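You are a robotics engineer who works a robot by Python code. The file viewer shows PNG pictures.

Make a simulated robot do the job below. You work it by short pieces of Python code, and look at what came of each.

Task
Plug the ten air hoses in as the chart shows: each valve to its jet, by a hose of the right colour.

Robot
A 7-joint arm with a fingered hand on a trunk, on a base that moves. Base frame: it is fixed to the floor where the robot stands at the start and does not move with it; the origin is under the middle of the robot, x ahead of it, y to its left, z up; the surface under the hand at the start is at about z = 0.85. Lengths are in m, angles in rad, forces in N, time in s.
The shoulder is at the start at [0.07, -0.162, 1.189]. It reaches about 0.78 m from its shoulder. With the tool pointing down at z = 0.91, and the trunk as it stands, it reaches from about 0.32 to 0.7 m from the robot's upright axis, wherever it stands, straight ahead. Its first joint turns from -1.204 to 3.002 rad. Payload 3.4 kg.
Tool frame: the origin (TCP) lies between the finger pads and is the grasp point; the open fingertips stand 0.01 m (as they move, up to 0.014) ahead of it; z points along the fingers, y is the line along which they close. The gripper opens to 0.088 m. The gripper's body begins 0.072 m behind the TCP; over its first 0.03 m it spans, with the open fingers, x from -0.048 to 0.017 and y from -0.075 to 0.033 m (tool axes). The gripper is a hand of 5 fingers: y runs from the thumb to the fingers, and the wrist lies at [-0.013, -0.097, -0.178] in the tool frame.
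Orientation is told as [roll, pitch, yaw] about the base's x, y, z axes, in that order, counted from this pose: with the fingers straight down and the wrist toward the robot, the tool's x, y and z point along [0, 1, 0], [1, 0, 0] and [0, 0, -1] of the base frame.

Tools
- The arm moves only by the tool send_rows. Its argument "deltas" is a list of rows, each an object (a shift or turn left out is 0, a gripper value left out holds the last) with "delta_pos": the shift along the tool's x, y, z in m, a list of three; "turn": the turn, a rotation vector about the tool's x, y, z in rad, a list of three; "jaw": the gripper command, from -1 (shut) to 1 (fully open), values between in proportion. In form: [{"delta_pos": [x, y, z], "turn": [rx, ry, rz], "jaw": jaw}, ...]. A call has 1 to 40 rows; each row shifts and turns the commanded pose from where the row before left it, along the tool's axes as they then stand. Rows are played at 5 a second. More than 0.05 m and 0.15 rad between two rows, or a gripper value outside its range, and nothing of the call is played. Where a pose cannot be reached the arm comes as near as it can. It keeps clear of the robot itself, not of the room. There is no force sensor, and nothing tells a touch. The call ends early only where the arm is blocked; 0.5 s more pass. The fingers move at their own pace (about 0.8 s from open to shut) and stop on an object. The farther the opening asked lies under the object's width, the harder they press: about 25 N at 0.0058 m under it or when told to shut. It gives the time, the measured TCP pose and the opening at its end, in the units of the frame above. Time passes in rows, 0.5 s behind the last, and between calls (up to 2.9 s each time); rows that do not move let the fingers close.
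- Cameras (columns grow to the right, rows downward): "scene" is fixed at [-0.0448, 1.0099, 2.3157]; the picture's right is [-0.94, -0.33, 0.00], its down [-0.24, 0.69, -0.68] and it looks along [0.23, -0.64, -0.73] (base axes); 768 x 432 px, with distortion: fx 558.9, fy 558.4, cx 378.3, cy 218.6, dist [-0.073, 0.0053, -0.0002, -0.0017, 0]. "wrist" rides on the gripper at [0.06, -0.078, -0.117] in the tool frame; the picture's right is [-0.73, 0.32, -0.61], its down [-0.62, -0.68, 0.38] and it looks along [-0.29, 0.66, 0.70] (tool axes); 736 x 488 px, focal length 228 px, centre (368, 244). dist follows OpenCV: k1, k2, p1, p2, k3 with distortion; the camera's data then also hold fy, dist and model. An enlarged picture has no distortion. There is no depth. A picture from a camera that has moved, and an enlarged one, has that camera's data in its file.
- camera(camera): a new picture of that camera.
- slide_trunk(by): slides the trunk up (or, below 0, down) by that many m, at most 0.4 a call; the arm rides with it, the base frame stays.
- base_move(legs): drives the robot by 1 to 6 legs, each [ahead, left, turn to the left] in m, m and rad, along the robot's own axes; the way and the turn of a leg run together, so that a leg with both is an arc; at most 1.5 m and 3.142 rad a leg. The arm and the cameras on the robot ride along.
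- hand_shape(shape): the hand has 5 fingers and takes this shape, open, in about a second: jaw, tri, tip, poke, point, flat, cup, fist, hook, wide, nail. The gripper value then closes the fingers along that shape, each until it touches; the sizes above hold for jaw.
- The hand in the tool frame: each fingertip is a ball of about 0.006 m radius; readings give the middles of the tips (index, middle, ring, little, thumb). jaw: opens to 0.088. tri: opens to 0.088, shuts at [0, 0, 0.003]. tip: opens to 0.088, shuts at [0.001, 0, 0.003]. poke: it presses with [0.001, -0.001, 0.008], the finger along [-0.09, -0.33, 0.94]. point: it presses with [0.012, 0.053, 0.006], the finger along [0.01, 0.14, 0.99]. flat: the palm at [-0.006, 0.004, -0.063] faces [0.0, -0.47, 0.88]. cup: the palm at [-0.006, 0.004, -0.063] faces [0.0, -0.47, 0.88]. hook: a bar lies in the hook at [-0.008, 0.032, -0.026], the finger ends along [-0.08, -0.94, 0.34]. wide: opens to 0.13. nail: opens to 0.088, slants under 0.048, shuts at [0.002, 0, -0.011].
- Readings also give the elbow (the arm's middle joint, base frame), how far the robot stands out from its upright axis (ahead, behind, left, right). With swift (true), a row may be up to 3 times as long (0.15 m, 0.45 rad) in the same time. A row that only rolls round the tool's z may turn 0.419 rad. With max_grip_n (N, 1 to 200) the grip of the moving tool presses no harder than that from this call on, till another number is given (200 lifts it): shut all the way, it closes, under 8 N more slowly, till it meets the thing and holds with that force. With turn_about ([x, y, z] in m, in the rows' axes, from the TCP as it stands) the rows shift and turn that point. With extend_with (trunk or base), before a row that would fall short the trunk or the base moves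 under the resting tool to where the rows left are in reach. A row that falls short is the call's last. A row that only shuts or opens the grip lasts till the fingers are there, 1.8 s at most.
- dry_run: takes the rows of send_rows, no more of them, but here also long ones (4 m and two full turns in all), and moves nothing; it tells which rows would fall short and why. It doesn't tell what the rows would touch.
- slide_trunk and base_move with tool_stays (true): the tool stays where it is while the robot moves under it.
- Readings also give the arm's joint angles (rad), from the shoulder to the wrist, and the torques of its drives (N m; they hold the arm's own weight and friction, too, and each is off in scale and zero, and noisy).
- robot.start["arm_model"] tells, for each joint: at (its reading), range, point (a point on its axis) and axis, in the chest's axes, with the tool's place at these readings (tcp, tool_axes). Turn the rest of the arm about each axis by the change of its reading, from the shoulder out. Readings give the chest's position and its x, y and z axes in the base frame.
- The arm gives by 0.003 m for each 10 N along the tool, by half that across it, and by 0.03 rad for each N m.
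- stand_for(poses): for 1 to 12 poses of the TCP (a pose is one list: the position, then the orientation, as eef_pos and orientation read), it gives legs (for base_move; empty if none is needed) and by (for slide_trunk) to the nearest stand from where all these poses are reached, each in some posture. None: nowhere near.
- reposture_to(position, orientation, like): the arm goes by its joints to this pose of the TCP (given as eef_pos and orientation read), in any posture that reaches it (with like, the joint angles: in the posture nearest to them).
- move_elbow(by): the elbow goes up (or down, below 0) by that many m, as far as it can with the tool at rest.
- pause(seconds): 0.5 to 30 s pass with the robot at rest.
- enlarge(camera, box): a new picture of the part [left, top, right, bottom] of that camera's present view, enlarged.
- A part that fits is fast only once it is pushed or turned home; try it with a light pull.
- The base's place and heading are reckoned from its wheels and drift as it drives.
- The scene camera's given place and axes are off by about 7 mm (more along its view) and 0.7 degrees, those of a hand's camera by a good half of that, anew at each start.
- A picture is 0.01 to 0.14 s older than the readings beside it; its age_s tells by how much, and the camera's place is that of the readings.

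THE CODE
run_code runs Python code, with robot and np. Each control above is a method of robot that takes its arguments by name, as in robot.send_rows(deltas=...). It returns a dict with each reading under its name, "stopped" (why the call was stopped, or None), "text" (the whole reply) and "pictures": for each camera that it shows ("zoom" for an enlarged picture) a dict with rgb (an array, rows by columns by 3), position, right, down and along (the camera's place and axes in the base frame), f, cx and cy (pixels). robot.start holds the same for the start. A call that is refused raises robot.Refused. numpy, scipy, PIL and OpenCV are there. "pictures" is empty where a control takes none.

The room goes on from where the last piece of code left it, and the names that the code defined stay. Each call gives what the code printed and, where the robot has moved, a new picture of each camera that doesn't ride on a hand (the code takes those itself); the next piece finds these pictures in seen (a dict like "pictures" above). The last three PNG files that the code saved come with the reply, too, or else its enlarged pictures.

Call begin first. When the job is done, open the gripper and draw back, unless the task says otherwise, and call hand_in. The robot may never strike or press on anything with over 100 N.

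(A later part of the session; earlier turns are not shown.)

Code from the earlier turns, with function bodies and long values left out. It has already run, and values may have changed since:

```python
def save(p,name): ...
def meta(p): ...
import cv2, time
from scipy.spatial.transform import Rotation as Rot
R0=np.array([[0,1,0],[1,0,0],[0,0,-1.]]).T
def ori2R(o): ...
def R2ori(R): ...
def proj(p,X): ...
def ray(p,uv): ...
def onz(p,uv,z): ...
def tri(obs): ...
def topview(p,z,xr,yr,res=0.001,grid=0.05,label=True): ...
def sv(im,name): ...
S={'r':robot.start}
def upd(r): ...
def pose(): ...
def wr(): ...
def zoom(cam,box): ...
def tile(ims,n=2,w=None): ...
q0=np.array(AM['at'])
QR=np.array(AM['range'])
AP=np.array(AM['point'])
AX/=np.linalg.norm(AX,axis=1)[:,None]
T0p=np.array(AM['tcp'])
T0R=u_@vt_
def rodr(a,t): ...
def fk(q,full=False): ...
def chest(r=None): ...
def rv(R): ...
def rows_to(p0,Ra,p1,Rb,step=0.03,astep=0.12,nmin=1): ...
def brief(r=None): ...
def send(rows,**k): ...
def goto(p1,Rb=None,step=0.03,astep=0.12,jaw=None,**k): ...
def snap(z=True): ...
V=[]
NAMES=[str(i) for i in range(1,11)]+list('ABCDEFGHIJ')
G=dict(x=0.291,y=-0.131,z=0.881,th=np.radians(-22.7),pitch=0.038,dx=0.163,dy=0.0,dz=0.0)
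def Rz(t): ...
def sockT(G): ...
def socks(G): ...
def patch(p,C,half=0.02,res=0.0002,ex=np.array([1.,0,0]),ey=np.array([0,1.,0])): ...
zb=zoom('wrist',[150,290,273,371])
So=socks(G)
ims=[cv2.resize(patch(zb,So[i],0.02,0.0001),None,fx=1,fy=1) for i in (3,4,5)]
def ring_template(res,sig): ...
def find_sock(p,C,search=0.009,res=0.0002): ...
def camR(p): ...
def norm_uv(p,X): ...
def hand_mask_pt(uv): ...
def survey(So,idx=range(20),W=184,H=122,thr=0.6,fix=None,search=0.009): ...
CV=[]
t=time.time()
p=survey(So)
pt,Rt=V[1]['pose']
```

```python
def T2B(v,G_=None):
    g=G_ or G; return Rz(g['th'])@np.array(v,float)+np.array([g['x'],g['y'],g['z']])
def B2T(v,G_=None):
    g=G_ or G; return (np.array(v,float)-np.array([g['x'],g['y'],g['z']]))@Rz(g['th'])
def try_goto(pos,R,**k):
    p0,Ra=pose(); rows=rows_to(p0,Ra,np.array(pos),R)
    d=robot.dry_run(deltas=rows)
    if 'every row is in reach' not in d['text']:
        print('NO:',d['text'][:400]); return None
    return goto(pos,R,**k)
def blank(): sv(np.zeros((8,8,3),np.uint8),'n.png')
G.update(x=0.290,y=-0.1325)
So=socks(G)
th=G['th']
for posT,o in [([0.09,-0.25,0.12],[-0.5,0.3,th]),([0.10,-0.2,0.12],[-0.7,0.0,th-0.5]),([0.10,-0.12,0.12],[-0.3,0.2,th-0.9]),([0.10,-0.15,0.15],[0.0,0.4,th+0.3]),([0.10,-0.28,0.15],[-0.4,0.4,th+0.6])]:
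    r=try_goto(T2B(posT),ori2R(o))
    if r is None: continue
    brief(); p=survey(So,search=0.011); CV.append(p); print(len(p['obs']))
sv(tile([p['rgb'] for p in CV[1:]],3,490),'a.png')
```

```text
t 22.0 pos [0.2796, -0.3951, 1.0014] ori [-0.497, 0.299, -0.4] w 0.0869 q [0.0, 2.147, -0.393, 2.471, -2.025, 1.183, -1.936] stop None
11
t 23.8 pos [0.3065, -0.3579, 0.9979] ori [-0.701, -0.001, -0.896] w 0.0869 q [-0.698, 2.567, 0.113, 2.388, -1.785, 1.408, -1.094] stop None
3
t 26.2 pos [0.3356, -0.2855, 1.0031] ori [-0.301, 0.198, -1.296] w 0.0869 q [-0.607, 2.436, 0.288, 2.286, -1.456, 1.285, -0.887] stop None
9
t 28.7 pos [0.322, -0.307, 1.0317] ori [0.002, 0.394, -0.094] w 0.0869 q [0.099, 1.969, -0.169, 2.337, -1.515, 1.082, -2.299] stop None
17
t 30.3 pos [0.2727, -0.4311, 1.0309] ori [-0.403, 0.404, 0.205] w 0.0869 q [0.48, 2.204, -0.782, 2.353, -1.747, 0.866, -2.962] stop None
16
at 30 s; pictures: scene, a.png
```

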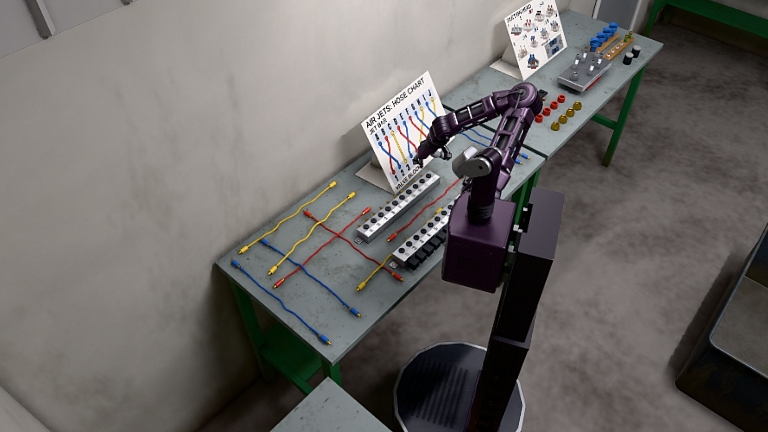

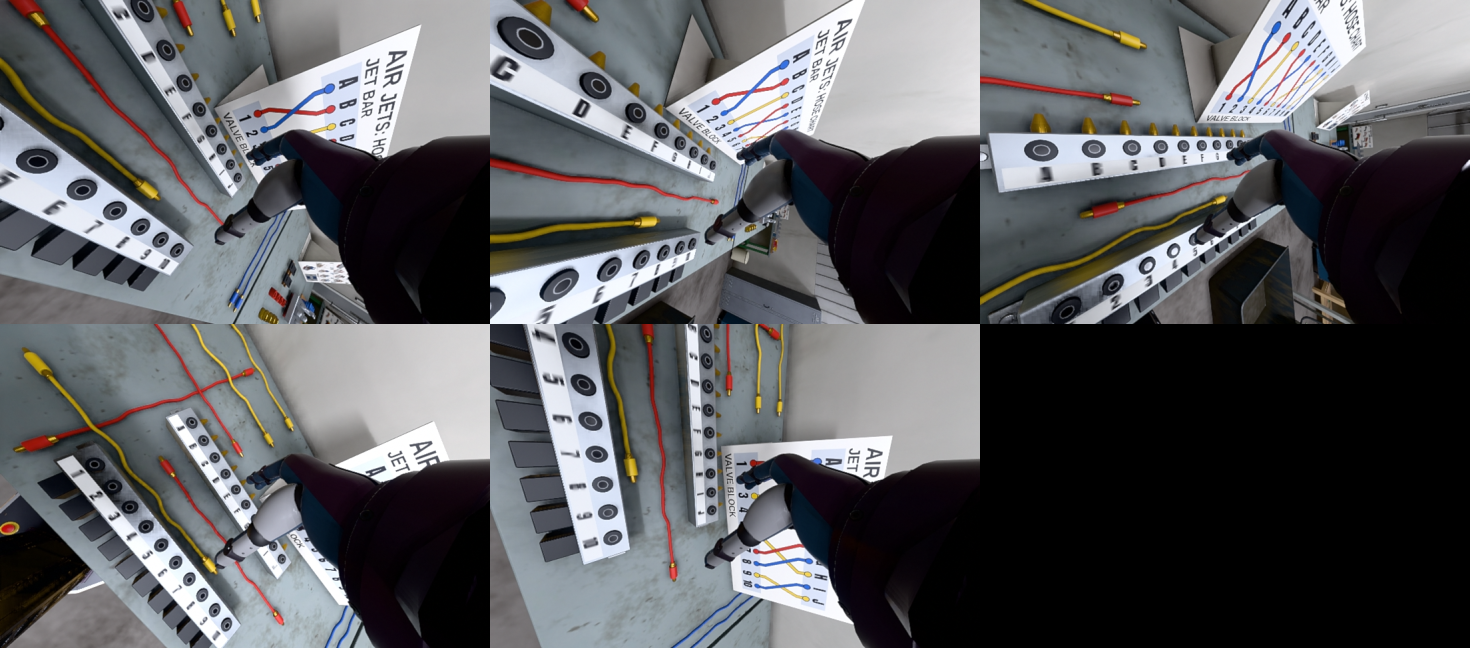

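```python
from scipy.optimize import least_squares
GK=['x','y','z','th','pitch','dx','dy','dz']
def corr(p,he):
    Rc=camR(p); return p['position']+Rc@he[:3], Rc@Rot.from_rotvec(he[3:6]).as_matrix()
def resid(x,views,free=True):
    he=x[:6]; g=dict(zip(GK,x[6:14])); So=socks(g); out=[]; fs=x[14]
    for n,p in enumerate(views):
        c,Rc=corr(p,he)
        if free:
            e=x[15+6*n:21+6*n]; c=c+e[:3]; Rc=Rot.from_rotvec(e[3:]).as_matrix()@Rc
        for k,(uv,sc,_) in p['obs'].items():
            X=(So[k]-c)@Rc; out+=list((X[:2]/X[2]*(1+fs)-uv)*228.4/0.1)
    out+=list(he[:3]/0.005)+list(he[3:]/0.008)+[fs/0.002]
    if free: 
        e=x[15:].reshape(-1,6); out+=list((e[:,:3]/0.0006).ravel())+list((e[:,3:]/0.002).ravel())
    return np.array(out)
for free in (False,True):
    x0=np.r_[np.zeros(6),[G[k] for k in GK],0,np.zeros(6*len(CV) if free else 0)]
    s=least_squares(resid,x0,args=(CV,free),loss='soft_l1',x_scale=0.001)
    n=2*sum(len(p['obs']) for p in CV)
    print('he',s.x[:6],'G',s.x[6:15],'rms px',np.sqrt(np.mean(s.fun[:n]**2))*0.1,'max',np.abs(s.fun[:n]).max()*0.1)
    if free:
        print(s.x[15:].reshape(-1,6)*1000); print('sd',np.sqrt(np.diag(np.linalg.inv(s.jac.T@s.jac)))[:15]*1000)
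for p in CV:
    pt,Rt=p['pose']; print(Rt.T@(p['position']-pt), rv((Rt.T@camR(p))@(CV[0]['pose'][1].T@camR(CV[0])).T))
blank()
```

```text
he [-0.0006  0.0027 -0.0099  0.002  -0.0037 -0.0011] G [ 0.2887 -0.1305  0.8953 -0.399   0.0377  0.1588  0.     -0.0005  0.0045] rms px 1.4097576645455105 max 11.588398355754908
he [ 0.0016  0.0029 -0.0131  0.0002 -0.0023  0.0028] G [ 0.2897 -0.1311  0.901  -0.4038  0.0375  0.1578 -0.      0.0003  0.0012] rms px 0.5668205871486298 max 6.893073358533972
[[  0.4811   0.211    0.5653   1.7136  -1.0312   0.3829]
 [ -0.3451   0.0075   0.0187   0.3481   0.2461   0.029 ]
 [ -0.1623   9.5739  -3.2034 -80.8202   0.7062  -3.5323]
 [ -0.9169  -2.6132   1.1709   0.6732   0.8568   0.1805]
 [  0.1431   0.2517   0.0403   1.4863  -2.2677  -0.9246]
 [  0.658   -0.6895  -0.5734   0.011   -0.0531   0.8931]]
sd [1.2864 1.2218 1.6432 2.7705 1.5571 3.4542 1.3566 2.2978 2.6389 4.166  0.2954 1.2468 0.0423 0.2859 0.7045]
[ 0.0596 -0.0766 -0.1153] [0. 0. 0.]
[ 0.0567 -0.0769 -0.1165] [ 0.0019 -0.0016 -0.0006]
[ 0.0583 -0.0772 -0.1168] [ 0.0004 -0.0017 -0.0015]
[ 0.0598 -0.0778 -0.1154] [ 0.0008 -0.0005 -0.002 ]
[ 0.0589 -0.0782 -0.1167] [ 0.0023 -0.0024 -0.0028]
[ 0.0598 -0.0787 -0.1175] [0.0036 0.0014 0.0003]
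at 30 s; pictures: n.png
```

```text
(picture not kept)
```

```python
def fit(CV,free=True,verbose=True):
    x0=np.r_[np.zeros(6),[G[k] for k in GK],0,np.zeros(6*len(CV) if free else 0)]
    s=least_squares(resid,x0,args=(CV,free),loss='soft_l1',x_scale=0.001)
    n=2*sum(len(p['obs']) for p in CV)
    print('he',s.x[:6],'G',s.x[6:15],'rms px',np.sqrt(np.mean(s.fun[:n]**2))*0.1,'max',np.abs(s.fun[:n]).max()*0.1)
    if free and verbose:
        print(s.x[15:].reshape(-1,6)*1000); print('sd',np.sqrt(np.diag(np.linalg.inv(s.jac.T@s.jac)))[:15]*1000)
    return s
for p in CV: print({NAMES[k]:(round(v[1],2),np.round(v[2][:2]*1000,1).tolist()) for k,v in sorted(p['obs'].items())})
CV2=[CV[i] for i in (0,1,3,4,5)]
for p in CV2: p['obs']={k:v for k,v in p['obs'].items() if v[1]>0.8}
s=fit(CV2,False); s=fit(CV2,True)
```

```text
{'1': (0.94, [-0.8, -1.8]), '2': (0.94, [-1.1, -1.8]), '3': (0.94, [-1.4, -1.9]), '4': (0.95, [-1.7, -1.9]), '5': (0.96, [-2.0, -2.1]), '6': (0.96, [-2.4, -2.2]), '7': (0.96, [-2.8, -2.4]), '8': (0.95, [-3.2, -2.7]), '9': (0.87, [-3.6, -2.9]), 'A': (0.95, [-3.0, -1.8]), 'B': (0.96, [-3.2, -1.8]), 'C': (0.96, [-3.4, -1.9]), 'D': (0.95, [-3.7, -2.1]), 'E': (0.94, [-3.9, -2.2]), 'F': (0.94, [-4.2, -2.5]), 'G': (0.94, [-4.5, -2.7]), 'H': (0.96, [-4.8, -3.0]), 'I': (0.95, [-5.2, -3.4])}
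{'5': (0.81, [2.6, -4.3]), '6': (0.81, [1.9, -5.4]), '7': (0.82, [1.1, -6.6]), '8': (0.84, [0.3, -7.8]), '9': (0.86, [-0.5, -9.1]), '10': (0.89, [-1.3, -10.4]), 'D': (0.86, [5.4, -5.0]), 'E': (0.86, [4.8, -6.2]), 'F': (0.85, [4.1, -7.4]), 'G': (0.86, [3.4, -8.7]), 'H': (0.87, [2.7, -10.1])}
{'5': (0.61, [-8.6, -10.3]), 'C': (0.61, [0.2, -9.5]), 'J': (0.74, [7.9, 10.1])}
{'1': (0.87, [-5.8, -2.5]), '2': (0.88, [-6.5, -3.3]), 'A': (0.71, [-5.1, -4.0]), 'C': (0.63, [-6.3, -5.7]), 'D': (0.67, [-6.9, -6.6]), 'E': (0.7, [-7.5, -7.6]), 'F': (0.75, [-8.2, -8.6]), 'G': (0.8, [-8.9, -9.6]), 'H': (0.88, [-9.5, -10.7])}
{'1': (0.91, [4.1, 1.6]), '2': (0.91, [3.8, 1.3]), '3': (0.91, [3.4, 0.9]), '4': (0.94, [3.0, 0.5]), '5': (0.94, [2.6, 0.0]), '6': (0.93, [2.1, -0.5]), '7': (0.93, [1.7, -1.0]), '8': (0.94, [1.2, -1.6]), '9': (0.94, [0.7, -2.3]), '10': (0.95, [0.2, -3.0]), 'A': (0.96, [3.1, 1.4]), 'B': (0.96, [2.8, 1.0]), 'C': (0.95, [2.5, 0.5]), 'D': (0.95, [2.2, 0.0]), 'E': (0.91, [1.9, -0.5]), 'F': (0.92, [1.5, -1.1]), 'J': (0.94, [-0.1, -3.9])}
{'4': (0.87, [7.0, 4.1]), '5': (0.86, [6.5, 3.5]), '6': (0.7, [5.9, 2.8]), '7': (0.88, [5.3, 2.1]), '8': (0.87, [4.8, 1.3]), '9': (0.82, [4.2, 0.6]), '10': (0.83, [3.5, -0.3]), 'B': (0.92, [8.7, 4.6]), 'C': (0.92, [8.2, 3.9]), 'D': (0.92, [7.7, 3.1]), 'E': (0.92, [7.1, 2.4]), 'F': (0.92, [6.6, 1.5]), 'G': (0.91, [6.1, 0.7]), 'H': (0.91, [5.5, -0.1]), 'I': (0.91, [4.9, -1.0]), 'J': (0.92, [4.3, -2.0])}
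he [-0.0002  0.003  -0.0111  0.0019 -0.004  -0.0013] G [ 0.2882 -0.1309  0.8972 -0.3986  0.0376  0.1578 -0.0002 -0.0002  0.006 ] rms px 0.8129585598918606 max 5.340200139516026
he [-0.0004  0.0021 -0.0093  0.0013 -0.0032  0.0021] G [ 0.2903 -0.1302  0.8957 -0.403   0.0376  0.1585  0.      0.0002  0.0005] rms px 0.011136488160643283 max 0.03495052490974433
[[ 0.1844  0.0531  0.6494  1.3692 -0.1942  0.1061]
 [-0.3755  1.4205 -0.3793  0.2673  0.6733 -0.2511]
 [-0.2395 -0.1241  0.5655 -0.2828  1.0789  0.0339]
 [ 0.0823 -0.1346 -0.0803  0.673  -1.6209 -1.2618]
 [ 0.3208 -0.436  -0.6873 -0.4398 -0.2617  0.6676]]
sd [1.0849 0.7571 1.9976 2.6633 1.7728 3.1638 1.1311 1.5142 1.9126 3.8226 0.2049 0.8669 0.0512 0.3238 0.7959]
at 30 s; pictures: none, as the robot has not moved
```

```python
HE=s.x[:6].copy(); G=dict(zip(GK,s.x[6:14])); So=socks(G); th=G['th']
def fix(p):
    if p.get('fixed'): return p
    c,Rc=corr(p,HE); o=dict(p); o.update(position=c,right=Rc[:,0],down=Rc[:,1],along=Rc[:,2],fixed=True); return o
CV=CV2
for posT,o in [([0.08,-0.25,0.075],[-0.7,0.0,th-0.2]),([0.08,-0.2,0.10],[-0.7,0.0,th-0.8]),([0.08,-0.15,0.075],[-0.2,0.1,th-1.0]),([0.10,-0.10,0.07],[0.0,0.2,th-0.3]),([0.10,-0.12,0.07],[0.4,0.2,th-0.2]),([0.08,-0.2,0.20],[0.3,0.5,th-0.4]),([0.08,-0.25,0.28],[-0.3,0.5,th-0.2]),([0.08,-0.30,0.1],[0.0,0.3,th+0.6]),([0.08,-0.30,0.1],[-0.6,0.1,th+0.3])]:
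    r=try_goto(T2B(posT),ori2R(o))
    if r is None: continue
    brief(); p=survey(So,search=0.006,fix=fix,thr=0.8); print(len(p['obs']))
    if len(p['obs'])>=5: CV.append(p)
s=fit(CV,True)
sv(tile([p['rgb'] for p in CV[5:]],3,400),'a.png')
```

```text
NO: would fall short: row 3, 4, 5, 6, 7, 8 (row 3: joint 4 at its end (1 is at the shoulder); short by 0.003 m and 0.035 rad; the last pose is in reach with the trunk moved by 0.1 m; with extend_with the robot looks for a place from which the rows are in reach)
fingertips at the last pose, as now bent (base frame): [[0.309, -0.413, 0.965], [0.306, -0.423, 0.974], [0.272, -0.374, 1.021], [0.269, -0.376
NO: would fall short: row 12 (row 12: joint 2, 6 at its end (1 is at the shoulder); short by 0.005 m and 0.07 rad; the last pose is in reach with the trunk moved by 0.05 m; with extend_with the robot looks for a place from which the rows are in reach)
fingertips at the last pose, as now bent (base frame): [[0.309, -0.385, 0.99], [0.3, -0.392, 0.999], [0.3, -0.332, 1.046], [0.296, -0.333, 1.056], [0.27
t 33.8 pos [0.3089, -0.299, 0.971] ori [-0.205, 0.101, -1.41] w 0.0869 q [-0.649, 2.419, 0.197, 2.429, -1.66, 1.257, -0.518] stop None
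10
NO: would fall short: row 5 (row 5: joint 4 at its end (1 is at the shoulder); short by 0.007 m and 0.122 rad; the last pose is in reach with the trunk moved by 0.05 m; with extend_with the robot looks for a place from which the rows are in reach)
fingertips at the last pose, as now bent (base frame): [[0.382, -0.283, 0.954], [0.375, -0.296, 0.953], [0.332, -0.278, 1.014], [0.326, -0.285, 1.019], [0.3
NO: would fall short: row 3, 4, 5, 6, 7, 8 (row 3: joint 4 at its end (1 is at the shoulder); short by 0.004 m and 0.122 rad; the last pose is in reach with the trunk moved by 0.05 m; with extend_with the robot looks for a place from which the rows are in reach)
fingertips at the last pose, as now bent (base frame): [[0.377, -0.297, 0.957], [0.372, -0.309, 0.951], [0.314, -0.309, 1.002], [0.308, -0.31
t 36.4 pos [0.2838, -0.344, 1.0956] ori [0.306, 0.501, -0.803] w 0.0869 q [0.689, 2.211, -0.684, 2.283, -1.155, 1.052, -1.916] stop None
12
t 38.1 pos [0.2671, -0.3921, 1.1745] ori [-0.299, 0.498, -0.596] w 0.0869 q [0.291, 2.44, -0.269, 2.058, -1.065, 1.37, -2.515] stop None
20
NO: would fall short: row 6, 7 (row 6: joint 7 at its end (1 is at the shoulder); short by 0.015 m and 0.07 rad; another posture of the arm reaches the last pose; with extend_with the robot looks for a place from which the rows are in reach)
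fingertips at the last pose, as now bent (base frame): [[0.287, -0.421, 0.981], [0.293, -0.435, 0.98], [0.258, -0.456, 1.045], [0.26, -0.464, 1.05], [0.198, -0.44
NO: would fall short: row 5, 6, 7 (row 5: joint 4 at its end (1 is at the shoulder); short by 0.01 m and 0.035 rad; the last pose is in reach with the trunk moved by 0.1 m; with extend_with the robot looks for a place from which the rows are in reach)
fingertips at the last pose, as now bent (base frame): [[0.292, -0.438, 0.987], [0.294, -0.449, 0.994], [0.246, -0.427, 1.049], [0.245, -0.432, 1.058], 
he [-0.0003  0.002  -0.0097  0.0019 -0.0037  0.0018] G [ 0.2901 -0.1296  0.8954 -0.4025  0.0377  0.1589 -0.      0.0003  0.0011] rms px 0.014789807851550674 max 0.07736358108756135
[[ 0.1021  0.0389  1.0131  0.8286  0.4056  0.0565]
 [-0.5371  1.3378 -0.3311 -0.3211  0.532  -0.4074]
 [-0.2396  0.1185  0.719  -0.3924  1.1332 -0.2026]
 [-0.044   0.0395  0.1429  0.0208 -1.6526 -1.3453]
 [ 0.0961 -0.6475 -0.5344 -1.0806 -0.7448  0.6549]
 [-0.2168 -0.0772 -0.0423  0.5335  0.4908  1.0595]
 [ 0.3415 -0.0013 -0.4158  0.3001 -2.669   0.0557]
 [ 0.4871 -0.2414 -0.0431  1.495  -0.187  -1.2434]]
sd [0.712  0.6035 1.2524 1.9977 1.0996 2.6162 0.9188 0.9688 1.1954 2.9865 0.1234 0.522  0.0371 0.2377 0.6207]
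at 38 s; pictures: scene, a.png
```

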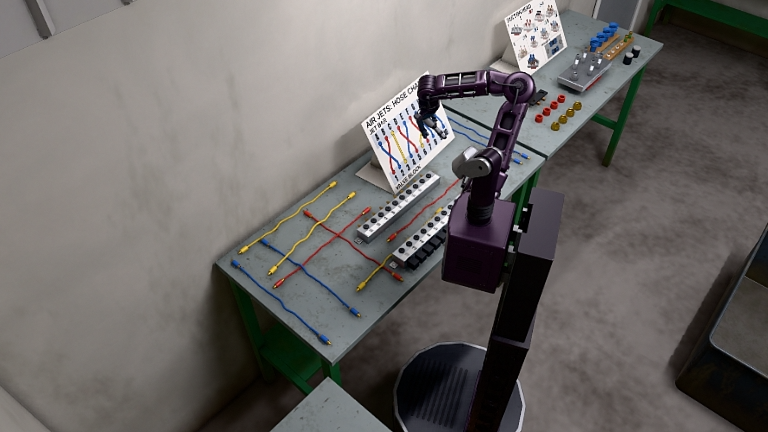

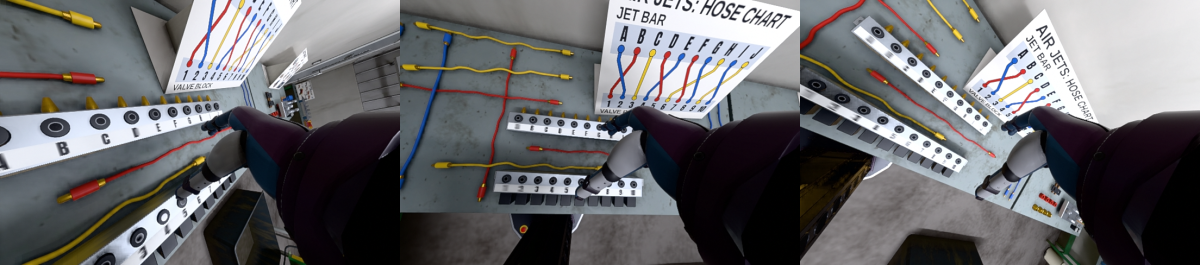

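```python
HE=s.x[:6].copy(); G=dict(zip(GK,s.x[6:14])); G['dz']=0.0; G['dy']=0.0; So=socks(G); th=G['th']; G0=dict(G)
zs=[zoom('scene',[345,195,425,250]),zoom('scene',[385,160,465,215]),zoom('scene',[385,215,465,270])]
sv(tile([z['rgb'] for z in zs],2,600),'a.png')
for z in zs:
    uv=proj(z,So); print(meta(z)['f'],[(NAMES[i],uv[i].round().tolist()) for i in range(20) if 0<uv[i,0]<768 and 0<uv[i,1]<432])
pw=fix(CV[-2])
print('red plug',tri([(fix(V[1]),(266,282)),(fix(V[2]),(128,248))]))
print('yellow plug',tri([(fix(V[1]),(354,377)),(fix(V[2]),(297,299))]))
print('yellow plug',tri([(fix(V[1]),(378,193)),(fix(V[2]),(226,83))]))
```

```text
4415.3 [('1', [480.0, 423.0]), ('2', [538.0, 373.0]), ('3', [596.0, 323.0]), ('4', [652.0, 275.0]), ('5', [708.0, 227.0]), ('6', [762.0, 180.0]), ('A', [204.0, 234.0]), ('B', [264.0, 187.0]), ('C', [322.0, 141.0]), ('D', [379.0, 96.0]), ('E', [434.0, 52.0]), ('F', [489.0, 8.0])]
4408.3 [('7', [498.0, 412.0]), ('8', [550.0, 367.0]), ('9', [601.0, 323.0]), ('10', [651.0, 280.0]), ('C', [5.0, 419.0]), ('D', [62.0, 374.0]), ('E', [118.0, 329.0]), ('F', [173.0, 286.0]), ('G', [226.0, 244.0]), ('H', [279.0, 202.0]), ('I', [331.0, 161.0]), ('J', [382.0, 121.0])]
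4401.4 [('1', [163.0, 265.0]), ('2', [222.0, 214.0]), ('3', [279.0, 165.0]), ('4', [335.0, 117.0]), ('5', [390.0, 69.0]), ('6', [444.0, 22.0])]
red plug (array([ 0.3474, -0.2001,  0.8568]), [array([ 0. , -0.1]), array([-0. ,  0.1])])
yellow plug (array([ 0.2266, -0.3713,  0.858 ]), [array([ 0.1, -0.3]), array([-0. ,  0.4])])
yellow plug (array([ 0.5527, -0.3489,  0.8576]), [array([ 0.1, -0.1]), array([0. , 0.2])])
at 38 s; pictures: a.png
```

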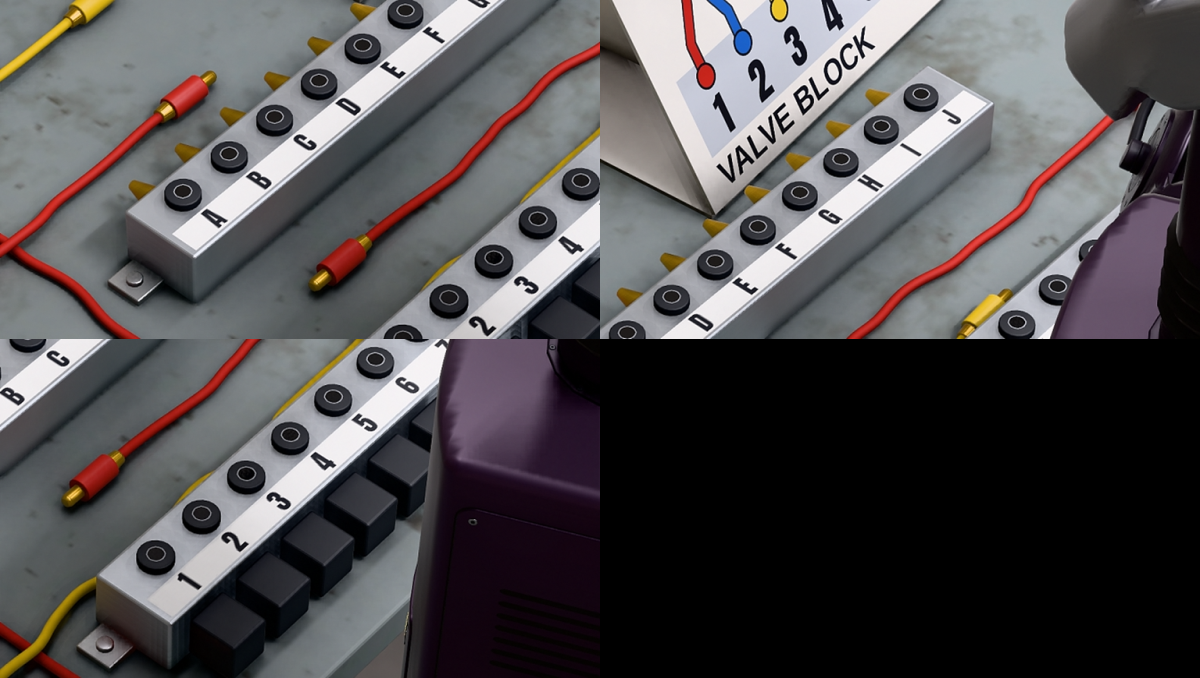

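```python
sobs=[]
for z in zs:
    uv=proj(z,So)
    for i in range(20):
        if 40<uv[i,0]<700 and 30<uv[i,1]<390:
            C=So[i]+np.array([-0.004,-0.012,0])
            X,sc=find_sock(z,C,0.01)
            if X is not None and sc>0.7: sobs.append((i,norm_uv(z,X))); print(NAMES[i],round(sc,2),X-So[i])
def rs(e):
    c,Rc=corr(zs[0],e); out=[]
    for i,uv in sobs:
        X=(So[i]-c)@Rc; out+=list((X[:2]/X[2]-uv)*559/0.05)
    return np.r_[out,e[:3]/np.array([0.007,0.007,0.015]),e[3:]/0.012]
ss=least_squares(rs,np.zeros(6),x_scale=0.001,loss='soft_l1'); print(ss.x,np.abs(ss.fun[:-6]).max()*0.05)
c,Rc=corr(zs[0],ss.x); SCp=B2T(c,G0); SCR=Rz(G0['th']).T@Rc
def fixs(p):
    o=dict(p); Rc=Rz(G['th'])@SCR; o.update(position=T2B(SCp),right=Rc[:,0],down=Rc[:,1],along=Rc[:,2],fixed=True); return o
def inT(p):
    o=dict(p); M=Rz(G['th']).T; o.update(position=B2T(p['position']),right=M@p['right'],down=M@p['down'],along=M@p['along']); return o
def szoom(XT,half=0.06):
    "scene zoom round a point in the table frame"
    p=inT(fixs(robot.start['pictures']['scene'])); uv=proj(p,XT)[0]; h=half*559/((np.array(XT)-p['position'])@p['along'])
    return inT(fixs(zoom('scene',[max(0,uv[0]-h*16/9),max(0,uv[1]-h),min(768,uv[0]+h*16/9),min(432,uv[1]+h)])))
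ZP=0.8575-G['z']; print(ZP)
pz=inT(fixs(zoom('scene',[200,90,560,380])))
sv(topview(pz,ZP,(-0.15,0.5),(-0.75,0.55),0.001,0.05),'top.png')
```

```text
F 0.94 [-0.0134 -0.002   0.    ]
G 0.93 [-0.0133 -0.0027  0.    ]
H 0.94 [-0.0131 -0.0035  0.    ]
I 0.94 [-0.013  -0.0043  0.    ]
J 0.94 [-0.0129 -0.005   0.    ]
[ 0.0001 -0.0023  0.0192  0.0006 -0.0068  0.0129] 0.007522585294584744
-0.03787195341881788
at 38 s; pictures: top.png
```

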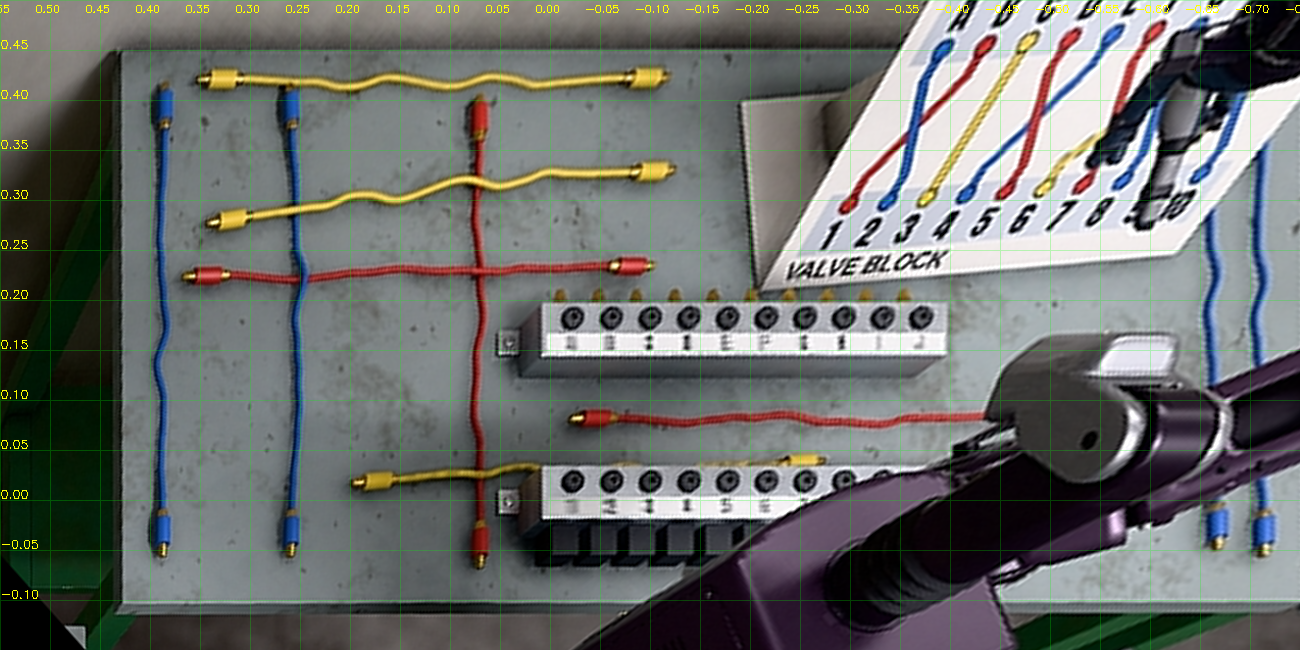

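```python
sobs=[]
for z in zs:
    zf=fixs(z); uv=proj(zf,So)
    for i in range(20):
        if 40<uv[i,0]<700 and 30<uv[i,1]<390:
            X,sc=find_sock(zf,So[i],0.005)
            if X is not None and sc>0.8: sobs.append((i,norm_uv(zf,X)))
print(len(sobs))
ss=least_squares(rs,np.zeros(6),x_scale=0.001,loss='soft_l1'); print(ss.x,np.abs(ss.fun[:-6]).max()*0.05)
c,Rc=corr(zs[0],ss.x); SCp=B2T(c,G0); SCR=Rz(G0['th']).T@Rc
def wzoom(XT,half=0.05,p=None):
    p=p or inT(fix(wr())); uv=proj(p,XT)[0]; h=max(41,half*228/((np.array(XT)-p['position'])@p['along']))
    l=np.clip(uv[0]-h*1.508,0,736-h*3.016); t=np.clip(uv[1]-h,0,488-2*h)
    return inT(fix(zoom('wrist',[l,t,l+h*3.016,t+2*h])))
r=try_goto(T2B([0.12,-0.12,0.15]),ori2R([0,0.4,th-0.4])); brief()
z=wzoom([0.082,-0.045,ZP],0.03)
z2=szoom([0.082,-0.045,ZP],0.04)
sv(tile([topview(z,ZP,(0.06,0.10),(-0.09,-0.01),0.0001,0.005),topview(z2,ZP,(0.06,0.10),(-0.09,-0.01),0.0001,0.005)],1),'a.png')
```

```text
21
[-0.0055 -0.0026  0.0251  0.0007 -0.0039  0.0133] 0.048821050572324665
t 40.2 pos [0.3523, -0.2856, 1.0453] ori [-0.001, 0.402, -0.804] w 0.0869 q [-0.194, 2.316, 0.005, 2.292, -1.396, 0.944, -1.518] stop None
at 40 s; pictures: scene, a.png
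```

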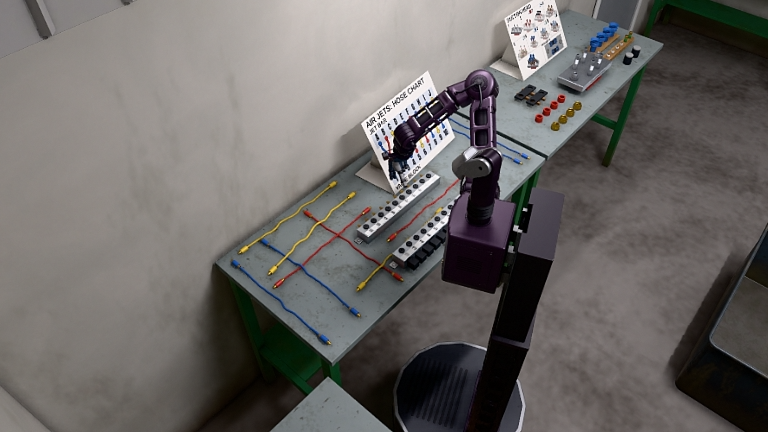

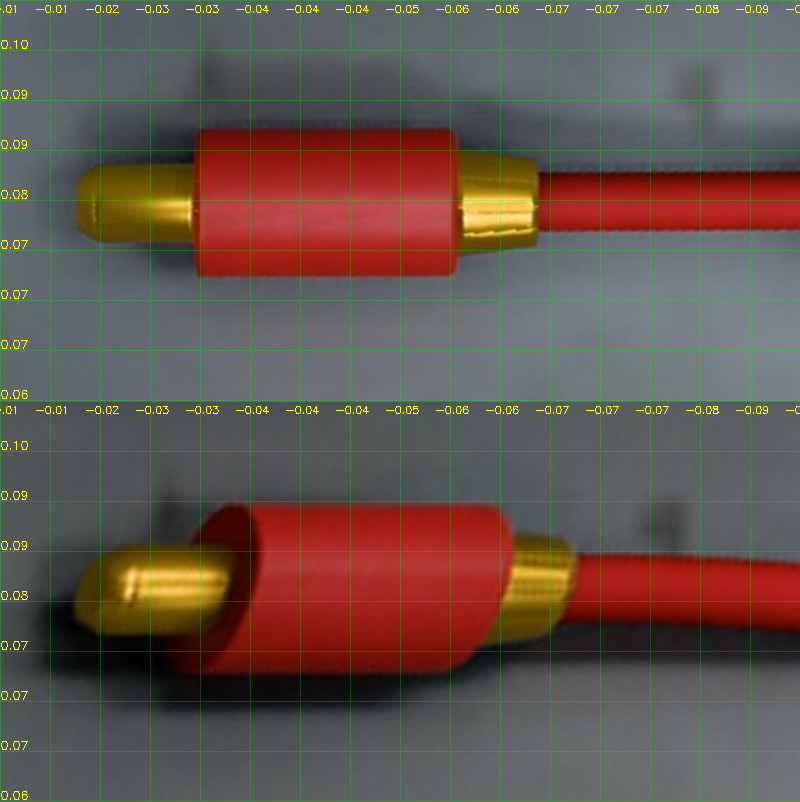

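```python
def rodrB(a,t):
    K=np.array([[0,-a[2],a[1]],[a[2],0,-a[0]],[-a[1],a[0],0]]); return np.eye(3)+np.sin(t)[:,None,None]*K+(1-np.cos(t))[:,None,None]*(K@K)
def fkB(Q):
    n=len(Q);R=np.tile(np.eye(3),(n,1,1));t=np.zeros((n,3));P=np.zeros((n,7,3));A=np.zeros((n,7,3))
    for i in range(7):
        P[:,i]=R@AP[i]+t;A[:,i]=R@AX[i]
        Ri=rodrB(AX[i],Q[:,i]-q0[i]); t=t+np.einsum('nij,nj->ni',R,AP[i]-Ri@AP[i]); R=R@Ri
    return R@T0p+t,R@T0R,P,A
def ikB(pT,RT,Q,it=40,center=0.0):
    Q=Q.copy(); mid=QR.mean(1)
    for k in range(it):
        p,R,P,A=fkB(Q)
        e=np.c_[pT-p,0.25*Rot.from_matrix(RT@R.transpose(0,2,1)).as_rotvec()]
        J=np.concatenate([np.cross(A,p[:,None]-P),0.25*A],2).transpose(0,2,1)
        JJ=J@J.transpose(0,2,1)+(3e-3 if k<it/2 else 1e-4)*np.eye(6)
        dq=np.einsum('nji,nj->ni',J,np.linalg.solve(JJ,e[...,None])[...,0])
        m=np.abs(dq).max(1,keepdims=True); dq*=np.minimum(1,0.5/np.maximum(m,1e-9))
        Q=np.clip(Q+dq,QR[:,0],QR[:,1])
    p,R,P,A=fkB(Q)
    err=np.linalg.norm(np.c_[pT-p,0.25*Rot.from_matrix(RT@R.transpose(0,2,1)).as_rotvec()],axis=1)
    return Q,err,P
rng=np.random.default_rng(0)
def margin(Q): return np.minimum(Q-QR[:,0],QR[:,1]-Q).min(-1)
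def Rins(psi,a,s=-1):
    "tool axes (table frame) with the plug pointing down"
    return Rz(psi)@R0@Rot.from_rotvec([0,-s*a,0]).as_matrix()
def Rpick(psi,a,s=-1):
    return Rz(psi)@R0@Rot.from_rotvec([0,s*(np.pi/2-a),0]).as_matrix()
a=np.radians(55)
for s_ in(-1,1):
    d=np.array([s_*np.sin(a),0,np.cos(a)]); print(Rins(0,a,s_)@d,Rpick(0,a,s_)@d)
def best_ik(ps,Rs,n=24):
    "ps,Rs in chest frame; returns best margin and q for each"
    m=len(ps); Q=rng.uniform(QR[:,0],QR[:,1],(m*n,7))*0.8+0.2*QR.mean(1)
    Q,err,P=ikB(np.repeat(ps,n,0),np.repeat(Rs,n,0),Q)
    ok=(err<1e-3)&(P[:,3,2]>np.repeat(ps,n,0)[:,2]+0.10)&~((P[:,3,1]>-0.17)&(P[:,3,0]<0.2))
    mg=np.where(ok,margin(Q),-1).reshape(m,n); j=mg.argmax(1)
    return mg.max(1),Q.reshape(m,n,7)[np.arange(m),j]
t=time.time()
psis=np.radians(np.arange(-180,180,30))
for nm,fn,s_ in (('pick',Rpick,-1),('ins',Rins,-1),('pick',Rpick,1),('ins',Rins,1)):
    print(nm,s_,'psi',np.degrees(psis).round())
    for pos in ([0.4,-0.16,-0.3],[0.55,-0.16,-0.3],[0.4,-0.16,-0.45],[0.55,-0.16,-0.42],[0.45,0.05,-0.35],[0.45,-0.35,-0.35]):
        mg,Q=best_ik(np.tile(pos,(len(psis),1)),np.array([fn(p,a,s_) for p in psis]))
        print(pos,np.round(mg,2))
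print(time.time()-t); blank()
```

```text
[ 0.  0. -1.] [ 0. -1. -0.]
[ 0. -0. -1.] [ 0.  1. -0.]
pick -1 psi [-180. -150. -120.  -90.  -60.  -30.    0.   30.   60.   90.  120.  150.]
[0.4, -0.16, -0.3] [ 0.03 -1.   -1.   -1.   -1.   -1.   -1.   -1.    0.07  0.25  0.51  0.38]
[0.55, -0.16, -0.3] [-1.   -1.   -1.   -1.   -1.    0.    0.14  0.23  0.63  0.85  0.45 -1.  ]
[0.4, -0.16, -0.45] [ 0.14 -1.    0.   -1.    0.   -1.    0.    0.36  0.53  0.68  0.73  0.36]
[0.55, -0.16, -0.42] [-1.   -1.   -1.   -1.   -1.    0.08  0.14  0.43  0.91  0.83  0.42 -1.  ]
[0.45, 0.05, -0.35] [-1.   -1.   -1.   -1.   -1.   -1.    0.   -1.    0.18  0.55  0.75  0.57]
[0.45, -0.35, -0.35] [-1.   -1.   -1.    0.13  0.05  0.01  0.03  0.51  0.68  0.81  0.25 -1.  ]
ins -1 psi [-180. -150. -120.  -90.  -60.  -30.    0.   30.   60.   90.  120.  150.]
[0.4, -0.16, -0.3] [-1.   -1.   -1.   -1.   -1.    0.19  0.47  0.56  0.23 -1.   -1.   -1.  ]
[0.55, -0.16, -0.3] [-1.   -1.   -1.   -1.    0.    0.67  0.57  0.25 -1.   -1.   -1.   -1.  ]
[0.4, -0.16, -0.45] [-1.   -1.   -1.    0.03  0.4   0.74  1.    0.4  -1.   -1.   -1.   -1.  ]
[0.55, -0.16, -0.42] [-1.   -1.    0.02  0.15  0.47  1.02  0.77 -1.   -1.   -1.   -1.   -1.  ]
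[0.45, 0.05, -0.35] [-1.   -1.   -1.   -1.   -1.    0.11  0.65  0.82  0.4  -1.   -1.   -1.  ]
[0.45, -0.35, -0.35] [ 0.01  0.   -1.    0.06  0.59  0.9   0.55 -1.   -1.   -1.   -1.   -1.  ]
pick 1 psi [-180. -150. -120.  -90.  -60.  -30.    0.   30.   60.   90.  120.  150.]
[0.4, -0.16, -0.3] [-1.   -1.   -1.   -1.   -1.    0.08  0.29  0.58  0.46  0.19 -1.   -1.  ]
[0.55, -0.16, -0.3] [-1.   -1.   -1.    0.    0.04  0.54  0.87  0.32 -1.   -1.   -1.   -1.  ]
[0.4, -0.16, -0.45] [-1.    0.   -1.   -1.    0.25  0.56  0.74  0.8   0.44  0.15 -1.   -1.  ]
[0.55, -0.16, -0.42] [-1.   -1.    0.   -1.    0.28  0.75  0.89  0.62 -1.   -1.   -1.   -1.  ]
[0.45, 0.05, -0.35] [-1.   -1.   -1.   -1.    0.    0.    0.41  0.5   0.51  0.15 -1.   -1.  ]
[0.45, -0.35, -0.35] [ 0.12 -1.   -1.    0.01  0.47  0.71  0.77  0.29 -1.   -1.   -1.   -1.  ]
ins 1 psi [-180. -150. -120.  -90.  -60.  -30.    0.   30.   60.   90.  120.  150.]
[0.4, -0.16, -0.3] [-1.   -1.   -1.   -1.   -1.   -1.   -1.   -1.    0.05  0.2   0.5   0.24]
[0.55, -0.16, -0.3] [-1.   -1.   -1.   -1.   -1.   -1.   -1.   -1.    0.54  0.72  0.72 -1.  ]
[0.4, -0.16, -0.45] [-1.   -1.   -1.   -1.   -1.   -1.   -1.    0.5   0.59  0.71  0.85  0.23]
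[0.55, -0.16, -0.42] [-1.   -1.   -1.   -1.   -1.   -1.    0.13  0.35  0.9   1.09  0.58 -1.  ]
[0.45, 0.05, -0.35] [ 0.06 -1.   -1.   -1.   -1.   -1.   -1.   -1.   -1.    0.51  0.68  0.71]
[0.45, -0.35, -0.35] [-1.   -1.   -1.   -1.    0.08 -1.    0.    0.48  0.61  0.92  0.23 -1.  ]
2.724950075149536
at 40 s; pictures: n.png
```

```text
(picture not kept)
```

```python
ps=inT(fixs(robot.start['pictures']['scene'])); ZF=-G['z']; ZT=0.85-G['z']
print('scene cam',SCp)
for nm,uv,z in [('left table corner',(328,378),ZT),('lt2',(272,431),ZT),('lt3',(392,431),ZT),('bin',(677,385),ZF),('bin top',(712,340),ZF+0.4),('table FL',(333,364),ZT),('table BL',(216,264),ZT),('table FR',(547,156),ZT),('wall/floor',(200,428),ZF)]:
    print(nm,onz(ps,uv,z))
def robT():
    x,y,h=S['r']['robot x, y, heading']; return np.r_[B2T([x,y,0])[:2],h-G['th']]
print(robT())
r=upd(robot.slide_trunk(by=0.13)); brief()
def base_to(X,Y,H,**k):
    x,y,h=robT(); d=Rz(-h)[:2,:2]@np.array([X-x,Y-y]); legs=[]
    if np.linalg.norm(d)>0.003: legs.append([float(d[0]),float(d[1]),0.0])
    if abs(H-h)>0.01: legs.append([0.0,0.0,float(H-h)])
    if legs:
        r=upd(robot.base_move(legs=legs,**k)); print('base',robT(),r['stopped'])
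base_to(-0.45,0.0,0.0); print(S['r']['text']); blank()
```

```text
scene cam [-0.7376  0.907   1.4037]
left table corner [-0.1258  0.4655 -0.0454]
lt2 [-0.125   0.6731 -0.0454]
lt3 [-0.3611  0.4607 -0.0454]
bin [-0.9695 -0.7942 -0.8954]
bin top [-0.9607 -0.7764 -0.4954]
table FL [-0.1052  0.4251 -0.0454]
table BL [ 0.4458  0.4262 -0.0454]
table FR [-0.0959 -0.7806 -0.0454]
wall/floor [ 0.4704  0.7347 -0.8954]
[-0.3174  0.0089  0.4015]
t 42.3 pos [0.3535, -0.2862, 1.1744] ori [-0.003, 0.401, -0.803] w 0.0869 q [-0.197, 2.313, 0.005, 2.288, -1.4, 0.946, -1.52] stop None
base [-0.4509 -0.0061 -0.0005] None
time_s: 44.9
eef_pos: [0.0869, -0.3574, 1.1736]
orientation: [0.001, 0.399, -1.207]
grip_width: 0.0869
shape: tri
fingertips: [[0.0065, 0.047, 0.0033], [-0.0073, 0.0499, 0.0029], [-0.0213, -0.0061, -0.0477], [-0.0295, -0.0067, -0.0519], [0.0003, -0.05, 0.0014]]
joint angles: [-0.195, 2.313, 0.007, 2.292, -1.398, 0.946, -1.518]
joint torques: [5.13, 7.3, 4.3, -3.19, -0.13, 0.01, -0.08]
elbow: [-0.1518, -0.3694, 1.5201]
trunk travel left (down, up): [-0.804, 0.136]
robot x, y, heading: [-0.1272, 0.0414, -0.403]
stands out: [0.406, 0.261, 0.261, 0.468]
chest position: [-0.1263, 0.0416, 1.3186]
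chest axes: [[0.9201, -0.3918, -0.0006], [0.3918, 0.9201, 0.0018], [-0.0002, -0.0019, 1.0]]
at 45 s; pictures: scene, n.png
```

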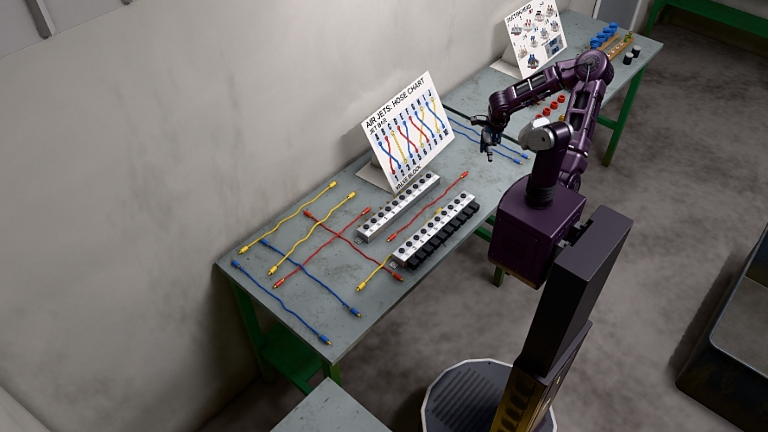

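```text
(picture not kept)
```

```python
def poseT():
    p,R=pose(); return B2T(p),Rz(-G['th'])@R
def gotoT(p,R=None,check=True,**k):
    Rb=pose()[1] if R is None else Rz(G['th'])@R
    return (try_goto if check else goto)(T2B(p),Rb,**k)
def oriT(o): return ori2R(o)
ST=sockT(G)
def pnp(p,obs,sp=0.001,sr=0.0025):
    "p: fixed picture in table frame; returns the camera shift and turn that fit the socket observations"
    c0,Rc0=p['position'],camR(p)
    def f(e):
        Rc=Rot.from_rotvec(e[3:]).as_matrix()@Rc0; out=[]
        for k,v in obs.items():
            X=(ST[k]-c0-e[:3])@Rc; out+=list((X[:2]/X[2]-v[0])*228.4/0.04)
        return np.r_[out,e[:3]/sp,e[3:]/sr]
    s=least_squares(f,np.zeros(6),x_scale=0.001,loss='soft_l1'); return s.x,np.abs(s.fun[:-6]).max()*0.04
def localize(idx=range(20),search=0.012,thr=0.8):
    global So
    p=survey(socks(G),idx=idx,fix=fix,search=search,thr=thr); pt=inT(fix(p)); obs=p['obs']
    if len(obs)<3: print('too few',len(obs)); return p
    e,m=pnp(pt,obs,0.02,0.03)
    # apply the planar part to the table frame
    dth=e[5]; Xm=ST[list(obs)].mean(0); Rr=Rot.from_rotvec(e[3:]).as_matrix()
    Xseen=pt['position']+Rr.T@(Xm-pt['position']-e[:3])   # where the sockets' middle appears in the old table frame
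    XB=T2B(Xseen); G['th']-=dth; o=XB-Rz(G['th'])@Xm; G['x'],G['y']=o[0],o[1]; So=socks(G)
    print('localized n=%d res %.2f shift'%(len(obs),m),np.round((Xseen-Xm)*1000,1),'turn',np.round(e[3:]*1000,1))
    return p
r=gotoT([0.10,-0.17,0.17],oriT([-0.1,0.35,-0.3])); brief()
p=localize()
r=upd(robot.hand_shape(shape='tip')); r=send([{'jaw':-0.65}]); print(r['grip_width'],r['fingertips'])
A45=np.radians(45)
ims=[]
for R in (Rins(0,A45,-1),Rins(np.radians(-30),A45,-1),oriT([0,0,0.5])):
    r=gotoT([0.05,-0.17,0.17],R); brief(); pt,Rt=poseT()
    z=szoom(pt+Rt@np.array([0,-0.02,-0.05]),0.11); im=z['rgb'].copy()
    for v,c in (([0.03,0,0],(255,0,0)),([0,0.03,0],(0,255,0)),([0,0,0.03],(0,0,255))):
        a_,b_=proj(z,[pt,pt+Rt@np.array(v)]).round().astype(int); cv2.line(im,tuple(a_.tolist()),tuple(b_.tolist()),c,1)
    for f in S['r']['fingertips']:
        cv2.circle(im,tuple(proj(z,pt+Rt@np.array(f))[0].round().astype(int).tolist()),2,(255,255,0),-1)
    ims.append(im)
ims.append(zoom('wrist',[270,190,470,330])['rgb'])
sv(tile(ims,2),'a.png')
```

```text
NO: would fall short: row 9 (row 9: joint 1, 2 at its end (1 is at the shoulder); short by 0.031 m and 0.07 rad; another posture of the arm reaches the last pose; with extend_with the robot looks for a place from which the rows are in reach)
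fingertips at the last pose, as now bent (base frame): [[0.351, -0.347, 1.046], [0.345, -0.36, 1.047], [0.312, -0.344, 1.114], [0.308, -0.351, 1.12], [0.278, -0.2
t 44.9 pos [0.0869, -0.3574, 1.1736] ori [0.001, 0.399, -1.207] w 0.0869 q [-0.195, 2.313, 0.007, 2.292, -1.398, 0.946, -1.518] stop None
localized n=13 res 0.01 shift [-2.1 -5.3  0.4] turn [ 1.  -1.1  6.1]
0.0123 [[0.0008, 0.0099, 0.0028], [-0.007, -0.0031, -0.0396], [-0.0213, -0.0061, -0.0477], [-0.0295, -0.0067, -0.0519], [0.0002, -0.0106, 0.0021]]
NO: would fall short: row 9 (row 9: joint 1 at its end (1 is at the shoulder); short by 0.018 m and 0.087 rad; another posture of the arm reaches the last pose; with extend_with the robot looks for a place from which the rows are in reach)
fingertips at the last pose, as now bent (base frame): [[0.275, -0.31, 1.065], [0.249, -0.338, 1.09], [0.24, -0.35, 1.085], [0.235, -0.359, 1.082], [0.255, -0.303, 
t 47.6 pos [0.0864, -0.3576, 1.1737] ori [0.001, 0.399, -1.205] w 0.0123 q [-0.195, 2.313, 0.005, 2.29, -1.398, 0.946, -1.518] stop None
NO: would fall short: row 7, 8 (row 7: joint 1, 5 at its end (1 is at the shoulder); short by 0.003 m and 0.017 rad; another posture of the arm reaches the last pose; with extend_with the robot looks for a place from which the rows are in reach)
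fingertips at the last pose, as now bent (base frame): [[0.273, -0.315, 1.065], [0.236, -0.326, 1.09], [0.222, -0.333, 1.085], [0.214, -0.338, 1.082], [0.259,
t 47.6 pos [0.0864, -0.3576, 1.1737] ori [0.001, 0.399, -1.205] w 0.0123 q [-0.195, 2.313, 0.005, 2.29, -1.398, 0.946, -1.518] stop None
t 51.3 pos [0.2649, -0.31, 1.0644] ori [-0.002, 0.005, 0.093] w 0.0149 q [-0.993, 2.416, 0.44, 1.986, -2.358, 0.311, -1.834] stop None
at 51 s; pictures: scene, a.png
```

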